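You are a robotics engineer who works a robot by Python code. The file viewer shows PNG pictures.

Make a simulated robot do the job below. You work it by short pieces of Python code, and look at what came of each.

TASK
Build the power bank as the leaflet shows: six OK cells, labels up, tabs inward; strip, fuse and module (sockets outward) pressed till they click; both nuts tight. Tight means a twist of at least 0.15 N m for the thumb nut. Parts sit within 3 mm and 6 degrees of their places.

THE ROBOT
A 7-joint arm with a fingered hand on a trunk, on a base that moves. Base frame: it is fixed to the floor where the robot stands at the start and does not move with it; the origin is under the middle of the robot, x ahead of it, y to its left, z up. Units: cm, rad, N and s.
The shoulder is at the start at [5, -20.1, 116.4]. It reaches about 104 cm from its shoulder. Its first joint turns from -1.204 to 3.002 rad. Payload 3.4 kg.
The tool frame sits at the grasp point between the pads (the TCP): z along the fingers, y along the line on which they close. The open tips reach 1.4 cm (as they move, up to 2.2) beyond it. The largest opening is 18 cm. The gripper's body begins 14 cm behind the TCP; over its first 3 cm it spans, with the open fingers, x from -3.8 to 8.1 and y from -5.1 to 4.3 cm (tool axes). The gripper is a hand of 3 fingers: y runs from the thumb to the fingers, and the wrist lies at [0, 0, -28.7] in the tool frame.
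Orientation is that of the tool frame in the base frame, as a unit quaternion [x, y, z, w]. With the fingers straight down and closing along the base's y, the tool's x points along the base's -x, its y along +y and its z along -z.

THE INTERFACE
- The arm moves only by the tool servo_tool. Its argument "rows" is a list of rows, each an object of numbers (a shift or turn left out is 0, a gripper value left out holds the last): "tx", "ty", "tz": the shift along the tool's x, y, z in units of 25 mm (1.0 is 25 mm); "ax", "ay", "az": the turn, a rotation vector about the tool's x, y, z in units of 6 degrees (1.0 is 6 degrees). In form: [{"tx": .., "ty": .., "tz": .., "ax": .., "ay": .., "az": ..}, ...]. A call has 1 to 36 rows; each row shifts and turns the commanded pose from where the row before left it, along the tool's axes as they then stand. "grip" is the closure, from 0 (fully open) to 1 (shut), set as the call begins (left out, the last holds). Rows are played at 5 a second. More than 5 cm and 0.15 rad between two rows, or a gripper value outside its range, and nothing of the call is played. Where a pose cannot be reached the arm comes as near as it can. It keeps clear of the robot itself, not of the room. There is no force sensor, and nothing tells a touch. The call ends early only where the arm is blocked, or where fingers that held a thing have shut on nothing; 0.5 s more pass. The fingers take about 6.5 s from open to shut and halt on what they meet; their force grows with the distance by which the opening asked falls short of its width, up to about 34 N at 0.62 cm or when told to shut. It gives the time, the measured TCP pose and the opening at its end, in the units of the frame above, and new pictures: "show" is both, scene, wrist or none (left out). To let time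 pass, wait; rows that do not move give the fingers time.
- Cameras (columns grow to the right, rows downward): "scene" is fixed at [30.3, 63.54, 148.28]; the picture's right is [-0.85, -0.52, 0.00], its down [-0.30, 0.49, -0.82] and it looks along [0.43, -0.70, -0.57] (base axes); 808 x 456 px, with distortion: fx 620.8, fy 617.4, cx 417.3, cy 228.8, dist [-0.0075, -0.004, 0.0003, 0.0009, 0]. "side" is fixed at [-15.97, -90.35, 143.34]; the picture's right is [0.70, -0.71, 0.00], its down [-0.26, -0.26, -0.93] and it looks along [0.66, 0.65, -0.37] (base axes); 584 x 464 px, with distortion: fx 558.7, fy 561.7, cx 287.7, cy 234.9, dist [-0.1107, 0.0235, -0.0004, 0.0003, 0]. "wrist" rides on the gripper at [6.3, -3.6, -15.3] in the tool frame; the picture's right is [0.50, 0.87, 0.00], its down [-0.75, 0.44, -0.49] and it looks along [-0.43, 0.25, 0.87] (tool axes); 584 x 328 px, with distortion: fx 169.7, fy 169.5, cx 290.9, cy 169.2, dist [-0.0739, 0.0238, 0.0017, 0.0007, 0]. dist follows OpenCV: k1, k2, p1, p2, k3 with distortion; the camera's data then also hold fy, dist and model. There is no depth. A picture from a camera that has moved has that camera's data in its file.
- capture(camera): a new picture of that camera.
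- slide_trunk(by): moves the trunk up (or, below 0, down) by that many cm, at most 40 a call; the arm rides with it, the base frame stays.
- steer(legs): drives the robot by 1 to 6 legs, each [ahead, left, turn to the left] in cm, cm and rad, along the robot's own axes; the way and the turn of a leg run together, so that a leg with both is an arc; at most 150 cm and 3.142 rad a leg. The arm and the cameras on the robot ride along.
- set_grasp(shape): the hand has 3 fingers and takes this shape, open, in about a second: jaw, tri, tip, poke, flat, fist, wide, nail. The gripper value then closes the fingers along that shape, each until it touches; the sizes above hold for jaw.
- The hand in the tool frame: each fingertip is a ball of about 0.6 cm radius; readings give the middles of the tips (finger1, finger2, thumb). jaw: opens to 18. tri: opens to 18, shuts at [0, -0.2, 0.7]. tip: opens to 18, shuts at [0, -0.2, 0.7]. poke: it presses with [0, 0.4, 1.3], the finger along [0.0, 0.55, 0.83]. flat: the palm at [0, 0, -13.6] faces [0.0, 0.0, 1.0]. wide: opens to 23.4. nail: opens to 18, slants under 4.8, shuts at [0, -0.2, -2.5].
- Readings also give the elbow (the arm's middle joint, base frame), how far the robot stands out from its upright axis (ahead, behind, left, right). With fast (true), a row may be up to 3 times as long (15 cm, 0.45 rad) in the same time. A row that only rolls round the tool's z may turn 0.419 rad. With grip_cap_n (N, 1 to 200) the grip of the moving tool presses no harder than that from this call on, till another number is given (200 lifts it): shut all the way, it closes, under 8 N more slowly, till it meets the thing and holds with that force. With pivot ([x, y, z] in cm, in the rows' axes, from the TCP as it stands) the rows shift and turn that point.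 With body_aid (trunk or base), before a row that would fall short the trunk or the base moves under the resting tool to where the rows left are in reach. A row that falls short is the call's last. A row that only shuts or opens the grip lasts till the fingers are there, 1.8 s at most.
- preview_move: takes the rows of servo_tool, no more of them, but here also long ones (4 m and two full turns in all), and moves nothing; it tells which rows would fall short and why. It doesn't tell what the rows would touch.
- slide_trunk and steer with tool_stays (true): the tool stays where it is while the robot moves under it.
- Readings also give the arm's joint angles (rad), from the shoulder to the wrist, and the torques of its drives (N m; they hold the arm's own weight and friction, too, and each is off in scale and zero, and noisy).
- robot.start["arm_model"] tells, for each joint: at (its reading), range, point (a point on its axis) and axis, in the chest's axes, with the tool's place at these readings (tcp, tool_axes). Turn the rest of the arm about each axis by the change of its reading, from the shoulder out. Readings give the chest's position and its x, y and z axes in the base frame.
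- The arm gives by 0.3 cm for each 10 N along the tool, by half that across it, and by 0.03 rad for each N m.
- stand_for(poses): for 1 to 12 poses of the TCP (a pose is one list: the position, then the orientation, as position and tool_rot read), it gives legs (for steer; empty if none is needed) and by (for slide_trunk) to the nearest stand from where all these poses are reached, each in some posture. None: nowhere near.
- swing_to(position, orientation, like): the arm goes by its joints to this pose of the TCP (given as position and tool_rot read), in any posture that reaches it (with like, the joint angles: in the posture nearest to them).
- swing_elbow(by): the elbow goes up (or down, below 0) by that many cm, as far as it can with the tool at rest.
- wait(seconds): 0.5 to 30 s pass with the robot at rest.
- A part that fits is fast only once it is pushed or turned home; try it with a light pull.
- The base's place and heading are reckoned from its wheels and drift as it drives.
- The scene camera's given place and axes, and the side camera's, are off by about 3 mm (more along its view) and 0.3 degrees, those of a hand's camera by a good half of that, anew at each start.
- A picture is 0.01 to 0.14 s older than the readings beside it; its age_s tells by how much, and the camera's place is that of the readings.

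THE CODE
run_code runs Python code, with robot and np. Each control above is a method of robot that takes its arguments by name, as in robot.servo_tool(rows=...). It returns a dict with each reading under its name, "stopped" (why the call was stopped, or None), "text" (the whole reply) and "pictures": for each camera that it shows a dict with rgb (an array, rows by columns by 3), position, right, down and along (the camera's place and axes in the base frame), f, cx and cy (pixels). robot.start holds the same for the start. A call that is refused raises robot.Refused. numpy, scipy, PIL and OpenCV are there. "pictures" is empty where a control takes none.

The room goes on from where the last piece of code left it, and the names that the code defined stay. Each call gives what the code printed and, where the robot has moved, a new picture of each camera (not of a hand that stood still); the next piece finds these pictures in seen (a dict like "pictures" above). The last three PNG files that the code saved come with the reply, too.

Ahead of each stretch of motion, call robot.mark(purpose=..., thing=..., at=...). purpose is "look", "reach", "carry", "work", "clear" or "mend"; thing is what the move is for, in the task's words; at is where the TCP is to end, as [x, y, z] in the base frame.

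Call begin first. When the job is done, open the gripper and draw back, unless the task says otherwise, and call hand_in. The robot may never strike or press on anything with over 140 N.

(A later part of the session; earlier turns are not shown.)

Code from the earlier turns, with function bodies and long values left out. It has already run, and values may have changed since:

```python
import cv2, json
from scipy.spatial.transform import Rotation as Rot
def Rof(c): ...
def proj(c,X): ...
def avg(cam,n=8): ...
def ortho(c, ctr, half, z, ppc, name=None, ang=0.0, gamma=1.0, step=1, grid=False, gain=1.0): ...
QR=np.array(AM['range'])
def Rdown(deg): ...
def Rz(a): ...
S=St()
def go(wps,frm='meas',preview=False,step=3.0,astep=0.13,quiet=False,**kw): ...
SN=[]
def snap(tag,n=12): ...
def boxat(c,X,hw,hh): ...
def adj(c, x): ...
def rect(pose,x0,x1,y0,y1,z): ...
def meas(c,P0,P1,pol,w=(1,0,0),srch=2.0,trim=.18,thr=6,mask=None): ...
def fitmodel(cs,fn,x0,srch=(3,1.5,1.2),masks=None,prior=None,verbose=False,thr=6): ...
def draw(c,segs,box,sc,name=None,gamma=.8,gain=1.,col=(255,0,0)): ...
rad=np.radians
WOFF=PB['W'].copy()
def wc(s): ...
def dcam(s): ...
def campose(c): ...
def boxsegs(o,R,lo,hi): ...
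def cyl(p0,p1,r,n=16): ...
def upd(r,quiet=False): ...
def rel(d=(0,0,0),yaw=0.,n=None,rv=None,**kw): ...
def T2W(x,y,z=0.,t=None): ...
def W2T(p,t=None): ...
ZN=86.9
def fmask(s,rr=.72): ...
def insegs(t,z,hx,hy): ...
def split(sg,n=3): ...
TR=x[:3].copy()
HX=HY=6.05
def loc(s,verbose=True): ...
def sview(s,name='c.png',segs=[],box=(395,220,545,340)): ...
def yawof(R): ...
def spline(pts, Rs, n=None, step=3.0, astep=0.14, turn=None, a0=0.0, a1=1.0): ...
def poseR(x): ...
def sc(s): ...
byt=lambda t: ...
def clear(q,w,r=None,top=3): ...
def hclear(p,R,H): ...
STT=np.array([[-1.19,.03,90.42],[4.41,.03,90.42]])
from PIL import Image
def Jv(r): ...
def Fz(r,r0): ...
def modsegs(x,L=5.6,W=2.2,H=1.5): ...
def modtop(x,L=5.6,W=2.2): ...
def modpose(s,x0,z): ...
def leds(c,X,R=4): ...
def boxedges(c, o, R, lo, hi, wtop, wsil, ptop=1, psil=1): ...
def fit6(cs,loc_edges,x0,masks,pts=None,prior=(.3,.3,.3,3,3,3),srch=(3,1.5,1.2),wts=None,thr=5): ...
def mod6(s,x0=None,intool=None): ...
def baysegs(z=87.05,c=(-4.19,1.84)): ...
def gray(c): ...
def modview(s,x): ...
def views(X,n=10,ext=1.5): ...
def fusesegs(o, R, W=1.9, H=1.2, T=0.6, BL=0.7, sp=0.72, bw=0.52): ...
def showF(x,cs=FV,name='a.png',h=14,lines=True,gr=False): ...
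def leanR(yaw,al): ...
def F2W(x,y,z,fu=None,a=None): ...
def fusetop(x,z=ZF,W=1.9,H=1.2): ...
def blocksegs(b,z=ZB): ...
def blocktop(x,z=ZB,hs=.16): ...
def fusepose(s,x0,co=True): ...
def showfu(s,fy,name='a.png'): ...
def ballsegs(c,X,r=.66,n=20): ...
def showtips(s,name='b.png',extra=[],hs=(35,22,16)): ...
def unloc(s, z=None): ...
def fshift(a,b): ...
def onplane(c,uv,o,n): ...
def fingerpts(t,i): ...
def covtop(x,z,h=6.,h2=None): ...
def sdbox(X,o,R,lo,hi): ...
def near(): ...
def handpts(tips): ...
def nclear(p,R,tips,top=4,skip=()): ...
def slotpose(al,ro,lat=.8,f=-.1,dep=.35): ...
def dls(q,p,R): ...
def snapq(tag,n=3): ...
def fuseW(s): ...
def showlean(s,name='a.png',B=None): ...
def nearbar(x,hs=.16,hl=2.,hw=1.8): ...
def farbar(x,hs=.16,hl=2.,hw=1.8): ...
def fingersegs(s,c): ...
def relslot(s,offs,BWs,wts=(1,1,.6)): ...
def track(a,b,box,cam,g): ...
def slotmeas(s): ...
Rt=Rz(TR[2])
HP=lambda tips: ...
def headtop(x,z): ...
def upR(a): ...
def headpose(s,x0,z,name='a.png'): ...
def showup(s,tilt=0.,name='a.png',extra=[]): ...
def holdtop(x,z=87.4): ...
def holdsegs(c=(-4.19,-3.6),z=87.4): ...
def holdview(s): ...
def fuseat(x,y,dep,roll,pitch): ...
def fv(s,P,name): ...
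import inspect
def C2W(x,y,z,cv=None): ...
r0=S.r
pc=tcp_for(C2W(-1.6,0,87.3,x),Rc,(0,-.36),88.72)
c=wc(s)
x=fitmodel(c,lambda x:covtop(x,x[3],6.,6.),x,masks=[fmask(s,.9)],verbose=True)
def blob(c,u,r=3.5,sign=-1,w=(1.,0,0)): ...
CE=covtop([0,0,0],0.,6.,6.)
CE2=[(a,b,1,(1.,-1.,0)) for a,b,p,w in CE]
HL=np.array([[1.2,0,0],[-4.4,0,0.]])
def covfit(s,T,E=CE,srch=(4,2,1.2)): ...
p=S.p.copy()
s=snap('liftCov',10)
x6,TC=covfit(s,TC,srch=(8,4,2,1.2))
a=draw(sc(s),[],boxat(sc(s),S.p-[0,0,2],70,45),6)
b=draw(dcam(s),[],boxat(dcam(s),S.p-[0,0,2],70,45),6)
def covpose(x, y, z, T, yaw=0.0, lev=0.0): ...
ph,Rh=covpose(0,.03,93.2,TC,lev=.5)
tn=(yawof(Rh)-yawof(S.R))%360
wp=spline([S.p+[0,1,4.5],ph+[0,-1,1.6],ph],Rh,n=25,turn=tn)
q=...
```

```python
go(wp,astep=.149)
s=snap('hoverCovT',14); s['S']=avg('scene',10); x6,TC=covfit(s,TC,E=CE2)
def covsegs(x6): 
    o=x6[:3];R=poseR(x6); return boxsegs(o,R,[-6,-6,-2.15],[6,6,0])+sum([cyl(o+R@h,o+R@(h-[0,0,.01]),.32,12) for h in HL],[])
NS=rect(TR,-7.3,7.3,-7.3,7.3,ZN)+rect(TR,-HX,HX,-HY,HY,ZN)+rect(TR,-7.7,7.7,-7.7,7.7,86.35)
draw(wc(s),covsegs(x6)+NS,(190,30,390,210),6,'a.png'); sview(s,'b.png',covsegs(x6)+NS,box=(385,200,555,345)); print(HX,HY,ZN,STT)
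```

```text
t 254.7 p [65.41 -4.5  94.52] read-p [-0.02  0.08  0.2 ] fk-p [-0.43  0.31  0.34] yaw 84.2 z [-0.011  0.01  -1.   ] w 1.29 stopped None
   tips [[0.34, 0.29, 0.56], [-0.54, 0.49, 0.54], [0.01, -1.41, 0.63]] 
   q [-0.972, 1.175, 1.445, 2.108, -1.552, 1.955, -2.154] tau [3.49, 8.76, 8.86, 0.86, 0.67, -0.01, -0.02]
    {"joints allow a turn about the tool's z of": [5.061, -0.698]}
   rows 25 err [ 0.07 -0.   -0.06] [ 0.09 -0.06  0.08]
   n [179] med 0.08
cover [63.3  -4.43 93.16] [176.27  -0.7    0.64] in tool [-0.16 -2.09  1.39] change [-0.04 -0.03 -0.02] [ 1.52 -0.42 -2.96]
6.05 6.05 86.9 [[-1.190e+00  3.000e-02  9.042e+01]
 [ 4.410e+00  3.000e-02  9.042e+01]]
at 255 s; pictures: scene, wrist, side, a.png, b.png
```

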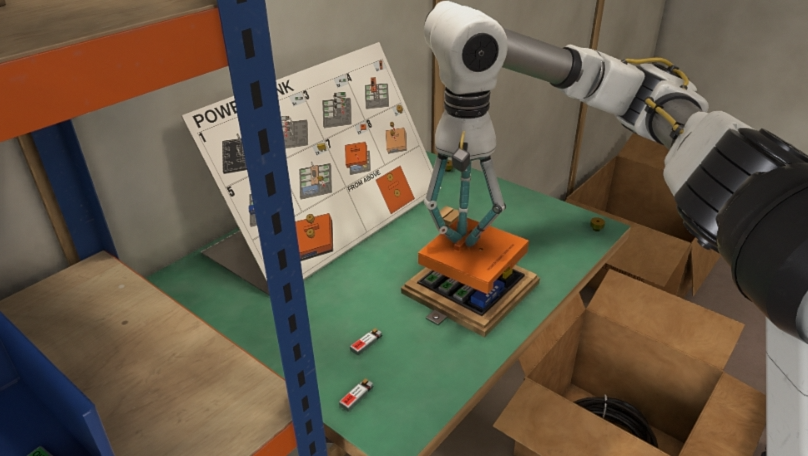

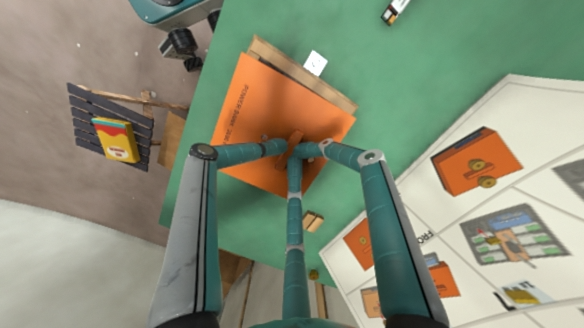

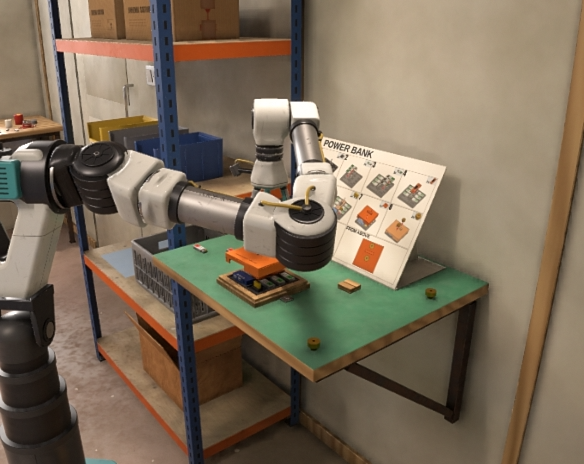

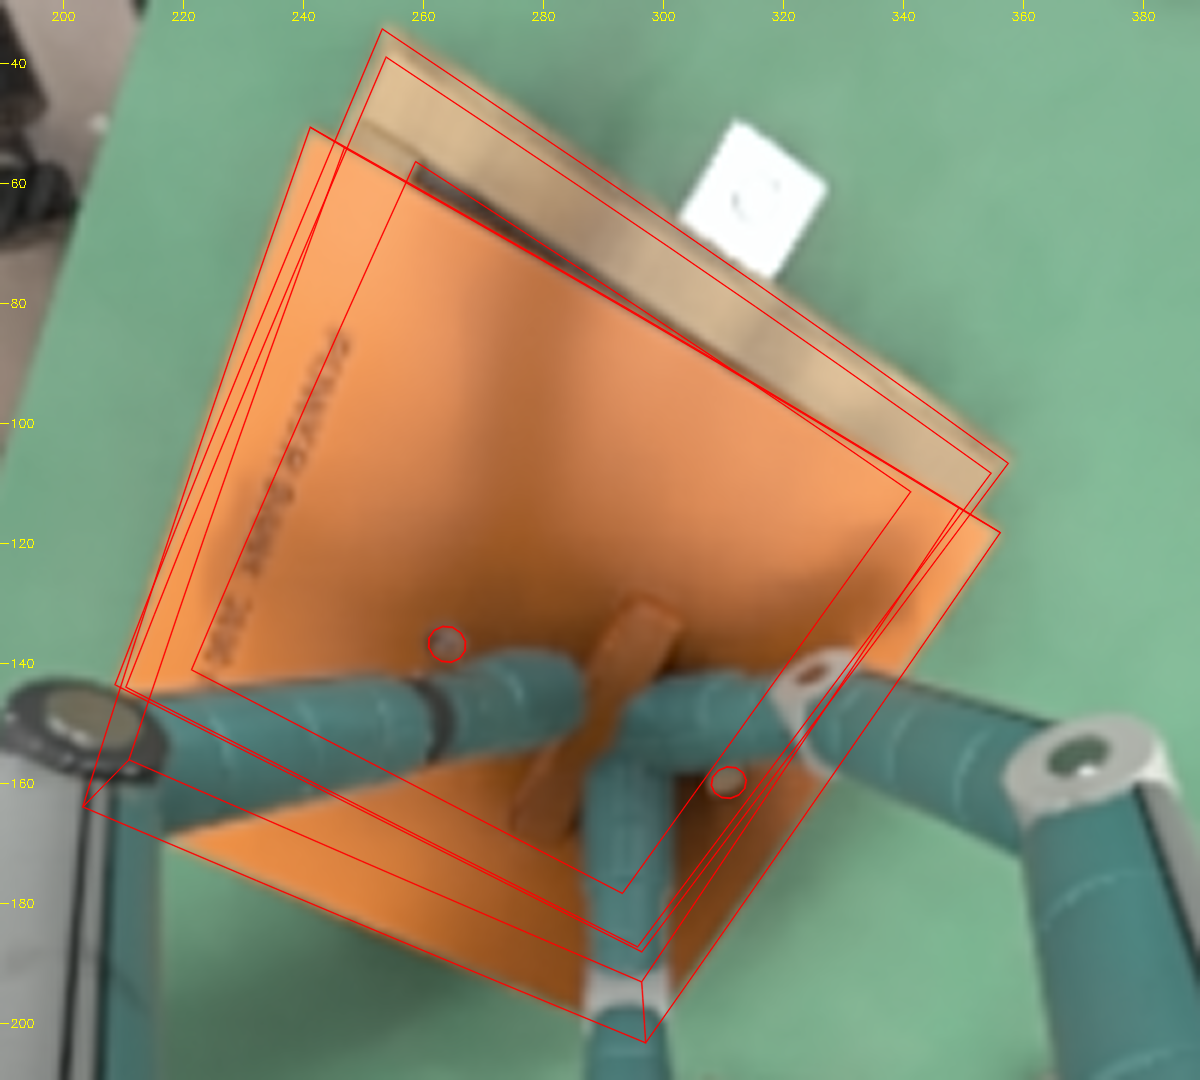

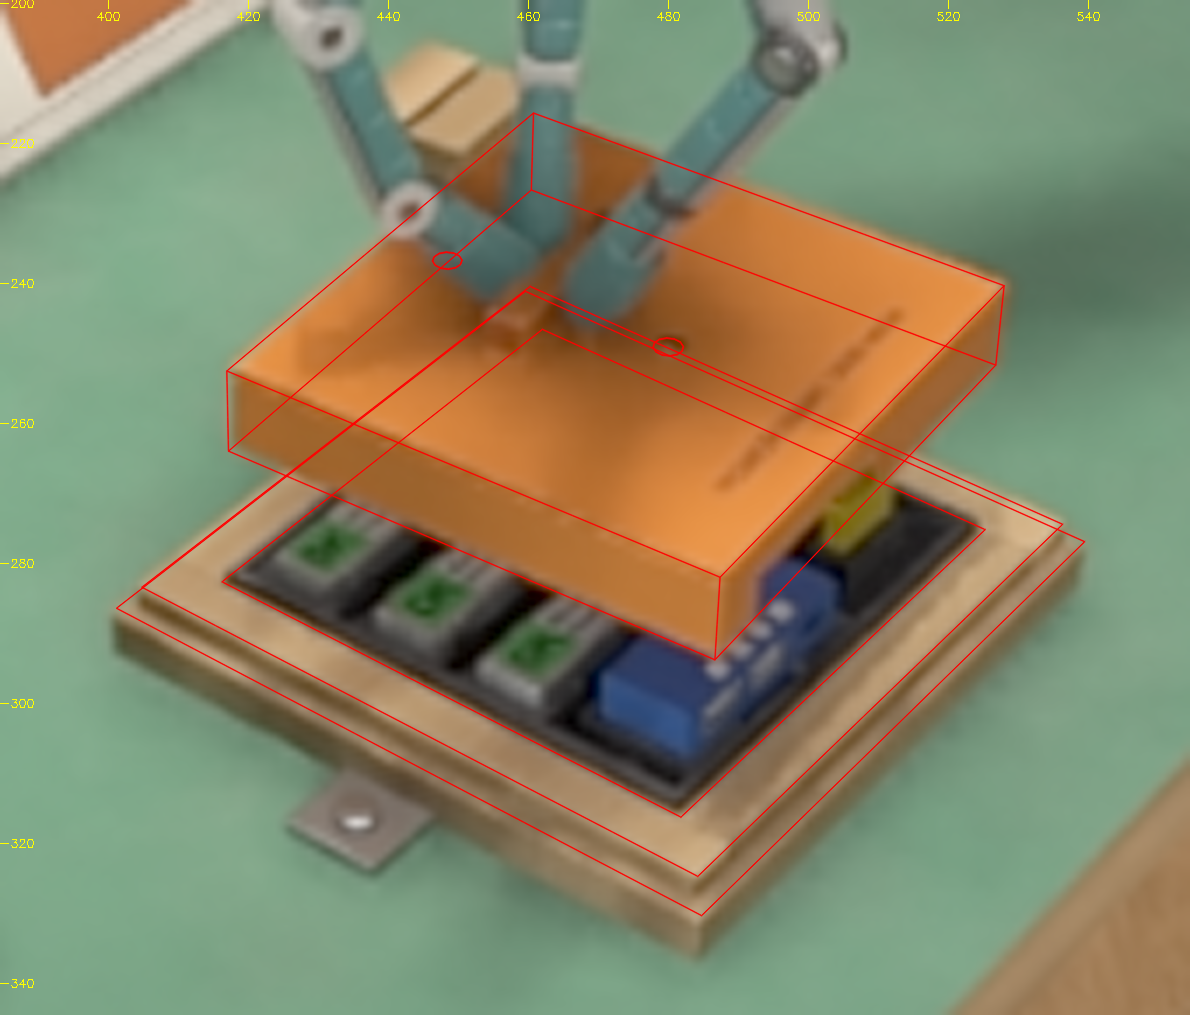

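```python
def polymask(c,X,pad=1.5):
    m=np.zeros(c['rgb'].shape[:2],np.uint8); h=cv2.convexHull((proj(c,X)*16).astype(np.int32)); cv2.fillConvexPoly(m,h,1,8,4); k=int(2*pad+1)
    return cv2.dilate(m,np.ones((k,k),np.uint8))
def covpts(x6): return x6[:3]+np.array([[a,b,z] for a in(-6,6) for b in(-6,6) for z in(0,-2.15)])@poseR(x6).T
# reference: tab corners and nest outline from the wrist pictures that were registered to the nest
V=views(T2W(0,8,85.5),10,1.5); print(V)
ims=[]
for v in V[:3]:
    t=SN[v[1]]; loc(t)
    ims.append(np.hstack([ortho(wc(t),T2W(0,7.5)[:2],(8.5,3),z,50,ang=TR[2],gamma=.8,grid=True) for z in (85.35,86.9)]))
Image.fromarray(np.hstack(ims)).save('a.png')
Image.fromarray(np.hstack([ortho(wc(s),T2W(0,7.5)[:2],(8.5,3),z,50,ang=TR[2],gamma=.8,grid=True) for z in (85.35,86.9)])).save('b.png')
```

```text
[(13.0, 53, 'gripS', [6.0, -4.0, 16.0]), (13.1, 52, 'atS', [6.0, -4.0, 17.0]), (14.2, 51, 'hoverS', [6.0, -4.0, 18.0]), (14.4, 90, 'nailGrip', [1.0, -23.0, 13.0]), (14.6, 89, 'nailAt3', [1.0, -23.0, 13.0]), (14.7, 35, 'inR1', [-5.0, -4.0, 18.0]), (14.9, 34, 'preR1', [-5.0, -5.0, 18.0]), (14.9, 88, 'nailAt2', [1.0, -23.0, 13.0]), (15.0, 54, 'liftS', [6.0, -5.0, 19.0]), (15.2, 33, 'hoverR1', [-5.0, -5.0, 19.0])]
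nest off [-0.028  0.174  0.001  0.001] tcp in tray [11.75  8.89 86.7 ]
nest off [-0.005  0.248  0.     0.002] tcp in tray [11.71  8.85 86.76]
nest off [ 0.021  0.246 -0.     0.002] tcp in tray [11.7   8.71 87.95]
at 255 s; pictures: a.png, b.png
```

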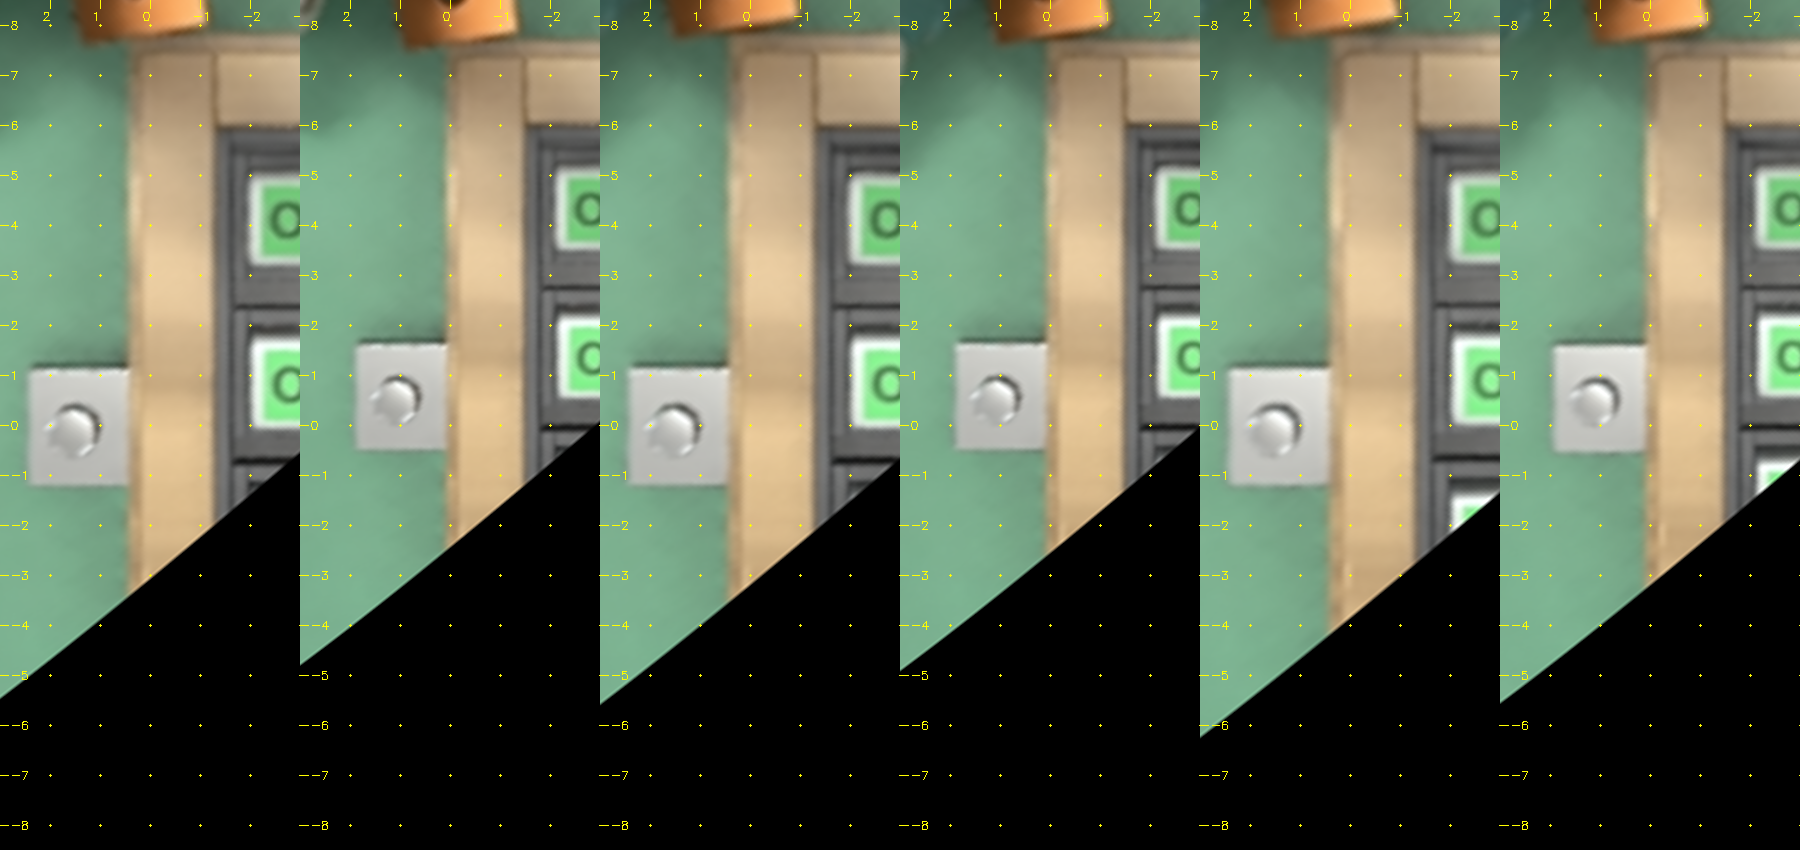

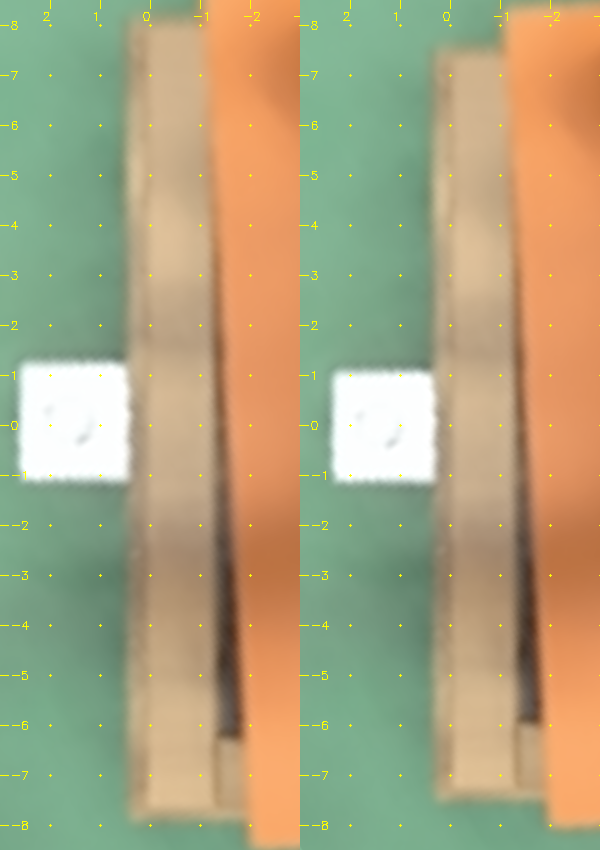

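```python
def loc2(s,x6=None,verbose=True):
    s.setdefault('W0',s['W']); c=adj(s['W0'],WOFF); p,R=campose(s['W0']); m=fmask(s,.9)
    if x6 is not None:
        X=p+(TC[0]+np.array([[a,b,z] for a in(-6,6) for b in(-6,6) for z in(0,-2.15)])@TC[1].T)@R.T; m=m|polymask(c,X,2)
    def fn(x):
        t=rect(x,-1.21,1.19,7.9,9.92,85.35+x[3]); b=rect(x,-7.7,7.7,6.2,7.7,86.35+x[3])
        return [(a,b_,1,(0,0,1.)) for a,b_ in t[1:]]+[(a,b_,1,(1.,-1.,0)) for a,b_ in (b[1],b[3])]+split([(*b[2],1,(1.,-1.,0))],4)
    x=fitmodel(c,fn,[*TR,0],srch=(3,1.5,1.2),masks=[m],verbose=verbose,prior=np.array([.5,.5,20,4]))
    d={k:v for k,v in s['W0'].items() if not k.startswith('g(')}; Rr=Rz(TR[2]-x[2])
    d['position']=Rr@(d['position']-[x[0],x[1],x[3]])+[TR[0],TR[1],0]; d['right'],d['down'],d['along']=Rof(d)@Rr.T
    s['W']=d; s['p'],s['R']=campose(d)
    if verbose: print('nest off',(Rt.T@np.r_[x[:2]-TR[:2],x[3]]).round(3),np.degrees(x[2]-TR[2]).round(2),'tcp in tray',W2T(s['p']).round(2))
def covrep(x6): print('  holes in tray',[W2T(x6[:3]+poseR(x6)@h).round(2).tolist() for h in HL],'yaw err',round((np.degrees(x6[3]-TR[2]))%360-180,2))
loc2(s,1); x6,TC=covfit(s,TC,E=CE2); covrep(x6)
r0=S.r
pt,Rt_=covpose(0.01,.03,91.15,TC,lev=.7)
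dR=Rt_@s['R'].T; d=pt-s['p']; print(d,np.degrees(Rot.from_matrix(dR).as_rotvec()))
p=S.p.copy(); go([(p+d*[1,1,.45],dR@S.R,.5),(p+d,None,.6)])
s=snap('preCov',14); s['S']=avg('scene',10); loc2(s,1); x6,TC=covfit(s,TC,E=CE2); covrep(x6); print(Fz(S.r,r0))
def covview(s,x6):
    a=draw(wc(s),[],(250,125,325,172),14,gamma=.7); b=draw(wc(s),covsegs(x6)+sum([cyl(T2W(*t),T2W(*t)-[0,0,.01],.2,10) for t in STT],[]),(250,125,325,172),14,gamma=.7); Image.fromarray(np.vstack([a,b])).save('a.png')
    sview(s,'b.png',covsegs(x6)+NS,box=(385,200,555,345))
covview(s,x6)
```

```text
n [[7, 8, 7, 4, 6, 15, 17, 18, 19]] med 0.1
nest off [0.079 0.183 0.02 ] 0.14 tcp in tray [ 2.06e+00 -1.00e-02  9.45e+01]
   n [179] med 0.09
cover [63.21 -4.6  93.14] [176.14  -0.79   0.61] in tool [-0.16 -2.08  1.39] change [-0.  0. -0.] [ 0.09  0.02 -0.01]
  holes in tray [[-1.24, -0.25, 93.15], [4.35, 0.04, 93.08]] yaw err 2.92
[ 0.05045337  0.0988703  -1.95973671] [ 0.20436858 -0.78101572 -2.91598555]
t 256.0 p [65.47 -4.45 92.61] read-p [-0.04 -0.01 -0.03] fk-p [-0.5   0.31  0.23] yaw 81.2 z [-0.002  0.009 -1.   ] w 1.27 stopped None
   tips [[0.33, 0.25, 0.65], [-0.36, 0.43, 0.53], [0.01, -1.41, 0.63]] 
   q [-0.979, 1.152, 1.401, 2.128, -1.59, 1.909, -2.11] tau [2.18, 8.61, 8.7, 1.36, 0.61, -0.22, -0.03]
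    {"joints allow a turn about the tool's z of": [5.061, -0.873]}
   rows 4 err [ 0.   -0.05  0.04] [-0.28  0.27 -0.08]
n [[8, 9, 8, 5, 6, 17, 18, 20, 21]] med 0.1
nest off [0.066 0.195 0.058] 0.17 tcp in tray [2.120e+00 3.000e-02 9.255e+01]
   n [175] med 0.1
cover [63.26 -4.54 91.23] [176.6   -0.87   1.7 ] in tool [-0.24 -2.1   1.33] change [-0.08 -0.02 -0.06] [ 0.55 -1.09 -3.47]
  holes in tray [[-1.19, -0.19, 91.25], [4.4, 0.14, 91.16]] yaw err 3.38
2.302952840333652
at 256 s; pictures: scene, wrist, side, a.png, b.png
```

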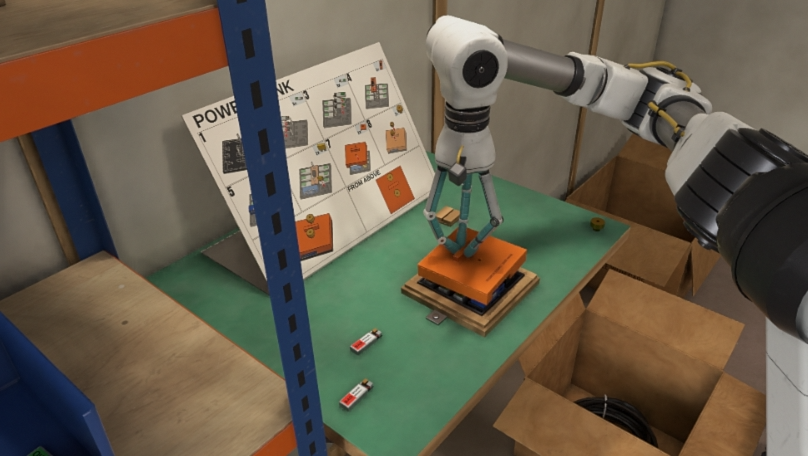

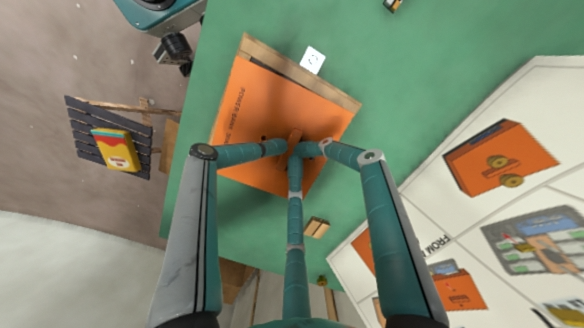

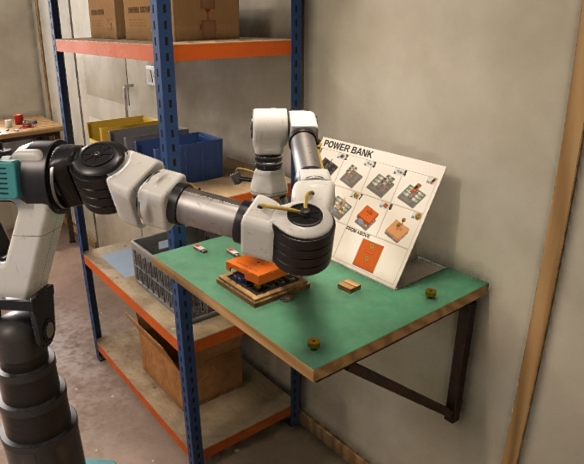

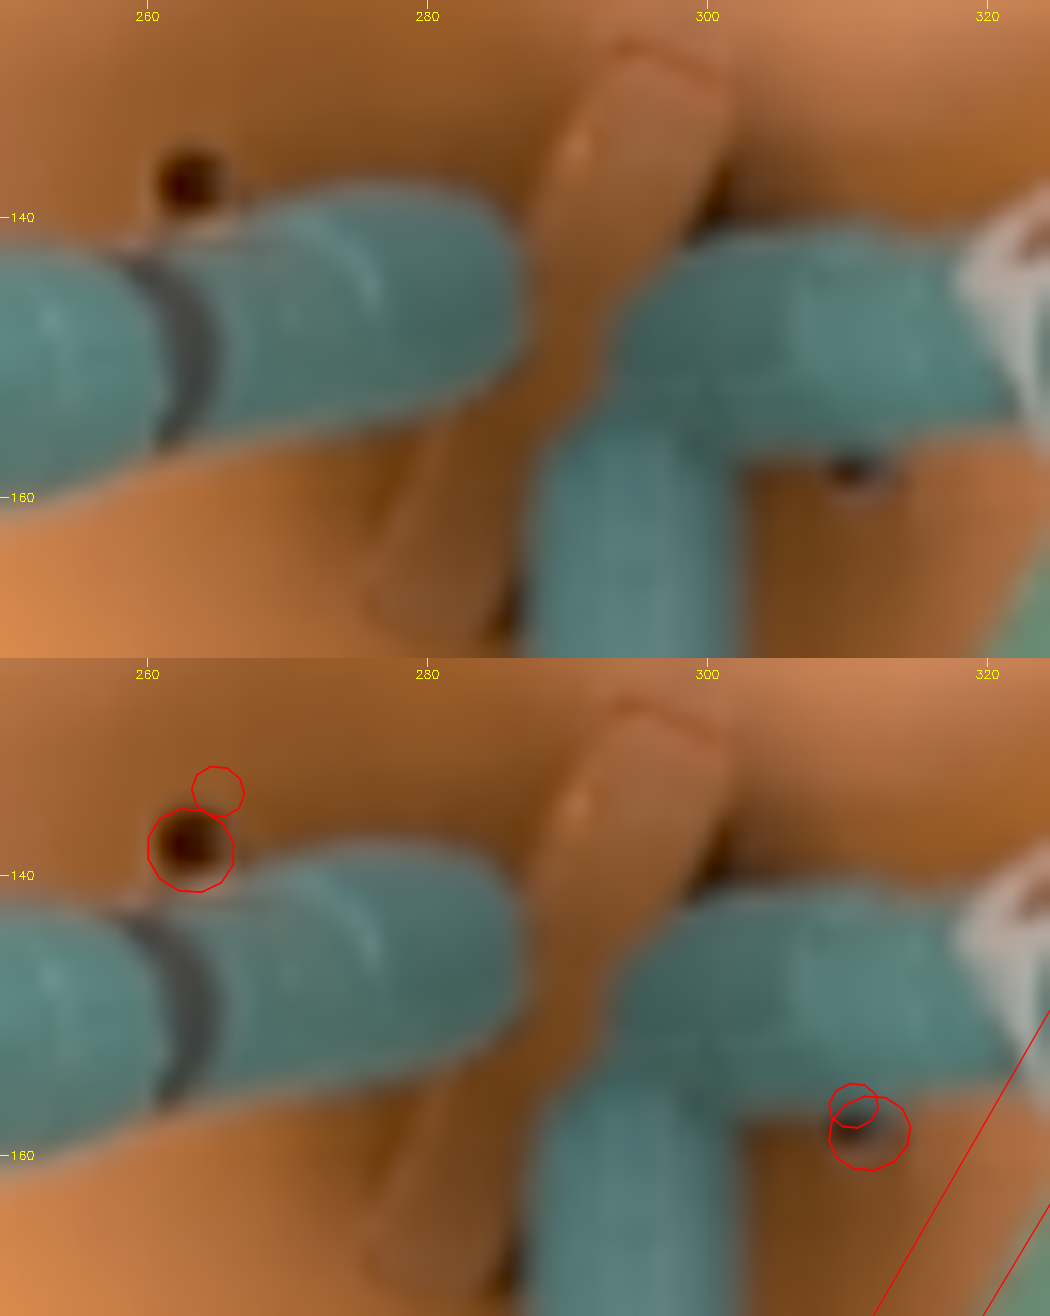

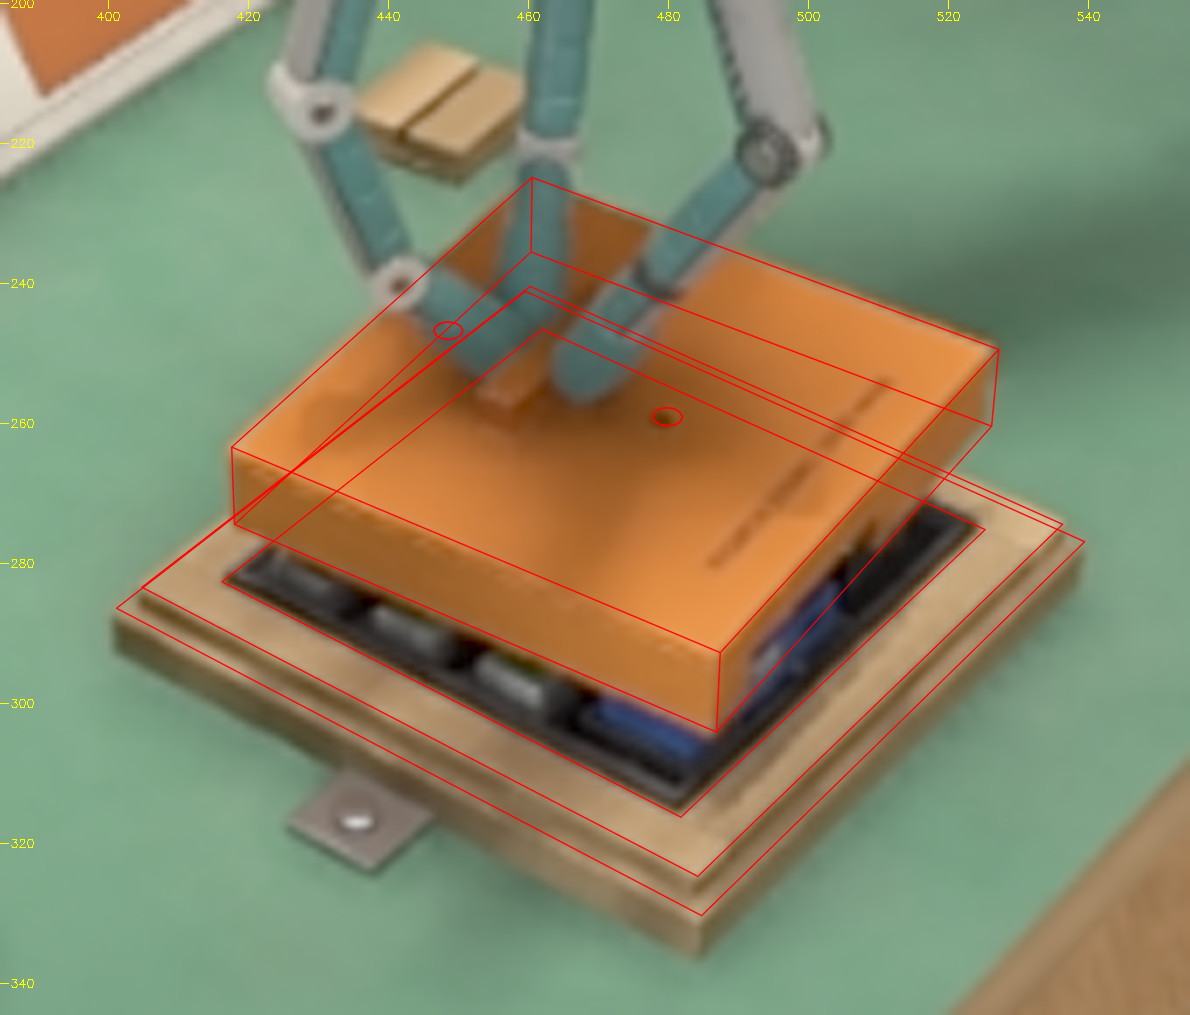

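```python
def covstep(z,lev=.5,n=2,tag='cov',dx=0.,dy=0.,**kw):
    global s,x6,TC
    pt,Rt_=covpose(0.01+dx,.03+dy,z,TC,lev=lev); dR=Rt_@s['R'].T; d=pt-s['p']; print('move',(Rt.T@d).round(2),np.degrees(Rot.from_matrix(dR).as_rotvec()).round(2))
    go([(S.p+d,dR@S.R,np.linalg.norm(d)/n+1e-4)],**kw)
    s=snap(tag,14); s['S']=avg('scene',10); loc2(s,1); x6,TC=covfit(s,TC,E=CE2); covrep(x6); print('Fz',Fz(S.r,r0)); covview(s,x6)
covstep(91.1,tag='preCov2')
```

```text
move [-0.    0.01 -0.11] [ 0.56 -0.55 -3.36]
t 257.0 p [65.42 -4.53 92.47] read-p [ 0.05  0.12 -0.  ] fk-p [-0.43  0.28  0.26] yaw 77.9 z [ 0.01   0.018 -1.   ] w 1.27 stopped None
   tips [[0.33, 0.25, 0.65], [-0.36, 0.43, 0.53], [0.01, -1.41, 0.63]] 
   q [-0.977, 1.134, 1.395, 2.136, -1.6, 1.892, -2.059] tau [2.4, 8.64, 8.87, 1.25, 0.77, -0.15, -0.04]
    {"joints allow a turn about the tool's z of": [5.061, -0.873]}
   rows 2 err [-0.05 -0.09 -0.02] [-0.03 -0.09  0.08]
n [[8, 9, 8, 5, 6, 17, 18, 20, 21]] med 0.1
nest off [0.093 0.167 0.052] 0.18 tcp in tray [ 2.050e+00 -3.000e-02  9.242e+01]
   n [181] med 0.1
cover [63.04 -4.41 91.28] [173.02   1.01  -0.86] in tool [-0.23 -2.28  1.13] change [ 0.01 -0.18 -0.2 ] [-1.09  2.09  0.25]
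  holes in tray [[-1.43, -0.01, 91.26], [4.17, -0.03, 91.36]] yaw err -0.19
Fz 1.606016576994915
at 257 s; pictures: scene, wrist, side, a.png, b.png
```

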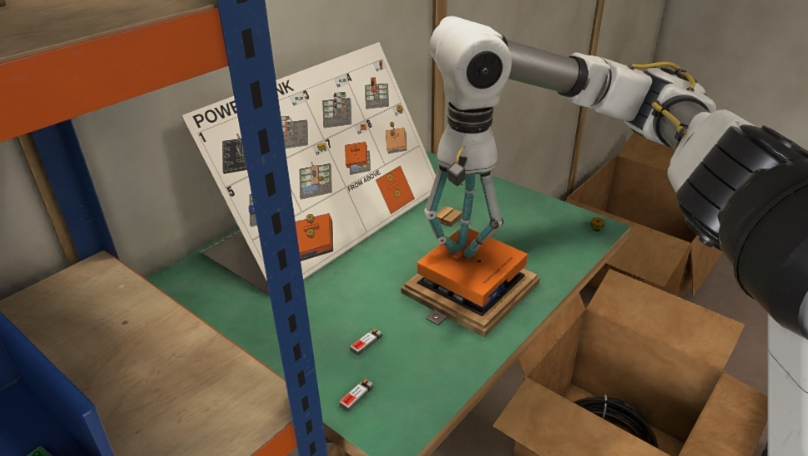

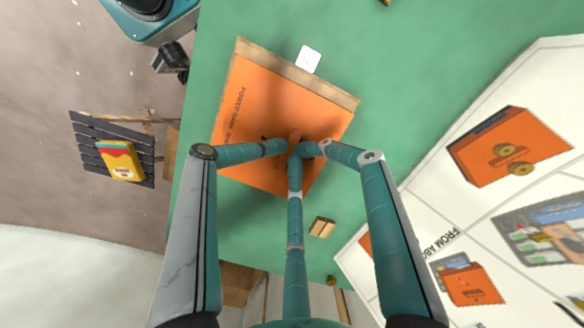

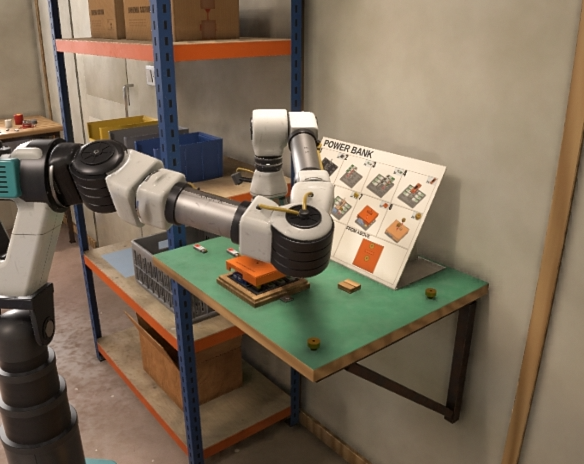

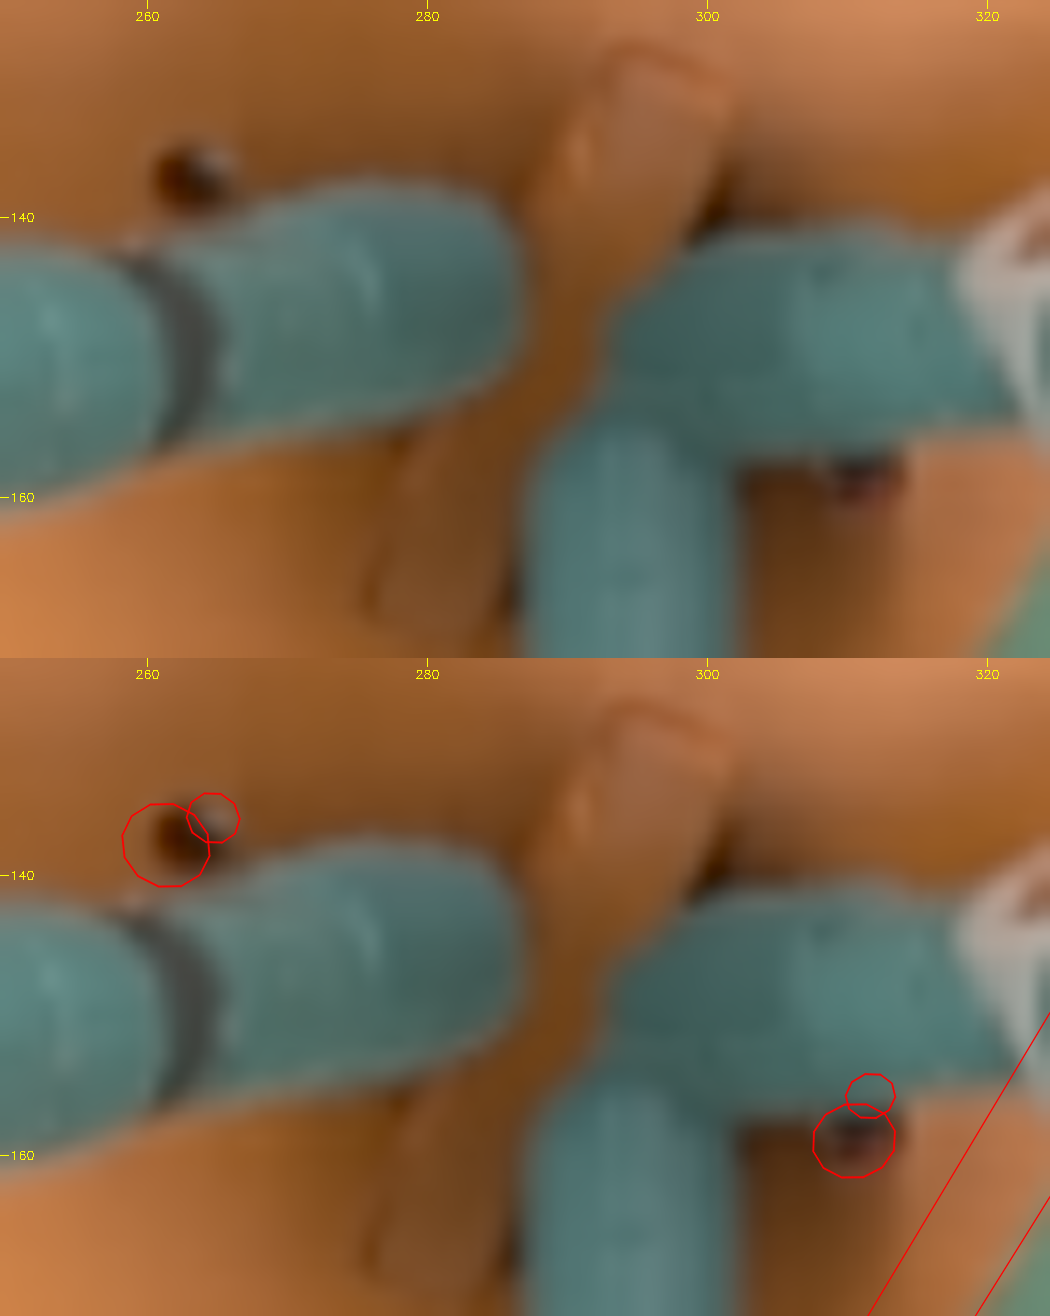

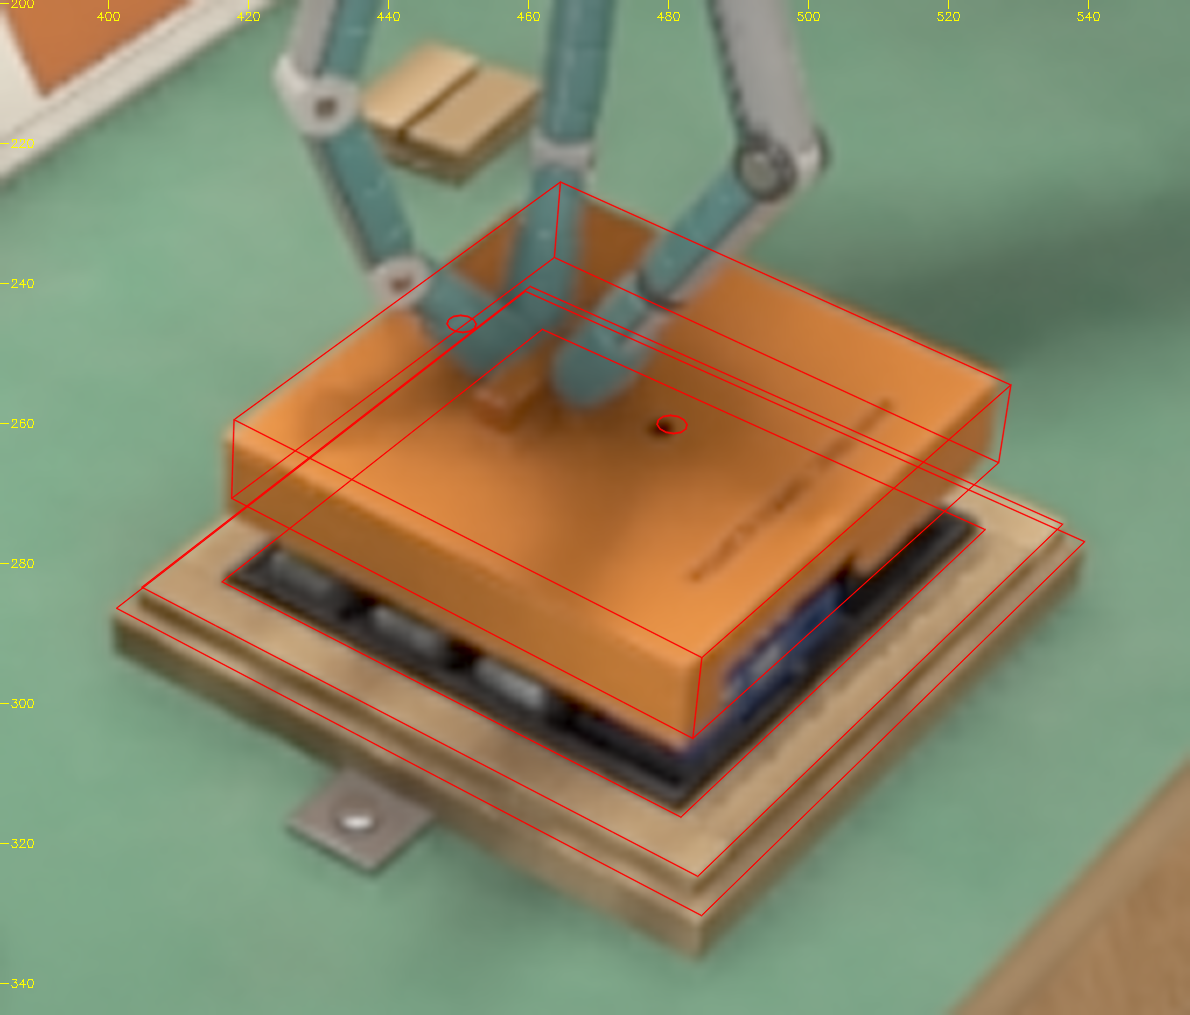

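```python
_,TC=covfit(byt('preCov'),(np.array([-.24,-2.1,1.33]),TC[1]),E=CE2); _,TC=covfit(byt('preCov'),TC,E=CE2); TC1=TC
def covfromT(s,T):
    o=s['p']+s['R']@T[0]; Rc=s['R']@T[1]; yw=np.arctan2(Rc[1,0],Rc[0,0]); e=Rot.from_matrix(Rz(-yw)@Rc).as_rotvec(); return np.array([*o,yw,e[1],e[0]])
x6=covfromT(s,TC); covrep(x6); print(np.degrees(x6[3:]))
pt,_=covpose(0.01,.03,90.1,TC,lev=.5); d=T2W(0.01,.03,90.1)-x6[:3]; print(Rt.T@d); p=S.p.copy()
go([(p+d*[1,1,.3],None),(p+d,None,.4)])
s=snap('onStud',14); s['S']=avg('scene',10); loc2(s,1); x6=covfromT(s,TC); covrep(x6); print('Fz',Fz(S.r,r0)); covview(s,x6)
```

```text
n [175] med 0.1
cover [63.26 -4.54 91.23] [176.59  -0.89   1.68] in tool [-0.24 -2.1   1.33] change [ 0. -0. -0.] [ 1.11 -2.08 -0.24]
   n [174] med 0.1
cover [63.26 -4.54 91.23] [176.59  -0.85   1.71] in tool [-0.24 -2.1   1.33] change [-0. -0.  0.] [-0.04 -0.02 -0.  ]
  holes in tray [[-1.25, -0.04, 91.08], [4.35, -0.04, 91.06]] yaw err 0.06
[173.27370409  -0.25693397   1.12915524]
[ 0.0622086   0.06938178 -0.97635561]
t 258.1 p [65.38 -4.21 92.01] read-p [ 0.08 -0.11  0.05] fk-p [-0.35  0.19  0.39] yaw 77.9 z [ 0.012  0.02  -1.   ] w 1.47 stopped None
   tips [[0.35, 0.19, 0.64], [-0.29, 0.33, 0.37], [0.01, -1.41, 0.63]] 
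   q [-0.913, 1.129, 1.34, 2.133, -1.621, 1.909, -2.065] tau [0.28, 7.42, 4.63, 0.93, -0.28, 0.15, -0.09]
    {"joints allow a turn about the tool's z of": [5.061, -0.873]}
   rows 3 err [-0.1   0.26  0.52] [ 0.13 -0.12 -0.05]
n [[8, 9, 8, 4, 6, 17, 18, 20, 21]] med 0.1
nest off [-0.021  0.28  -0.023] 0.07 tcp in tray [ 2.1   0.18 92.04]
  holes in tray [[-1.21, 0.17, 90.69], [4.39, 0.18, 90.68]] yaw err 0.13
Fz 13.510696070588612
at 258 s; pictures: scene, wrist, side, a.png, b.png
```

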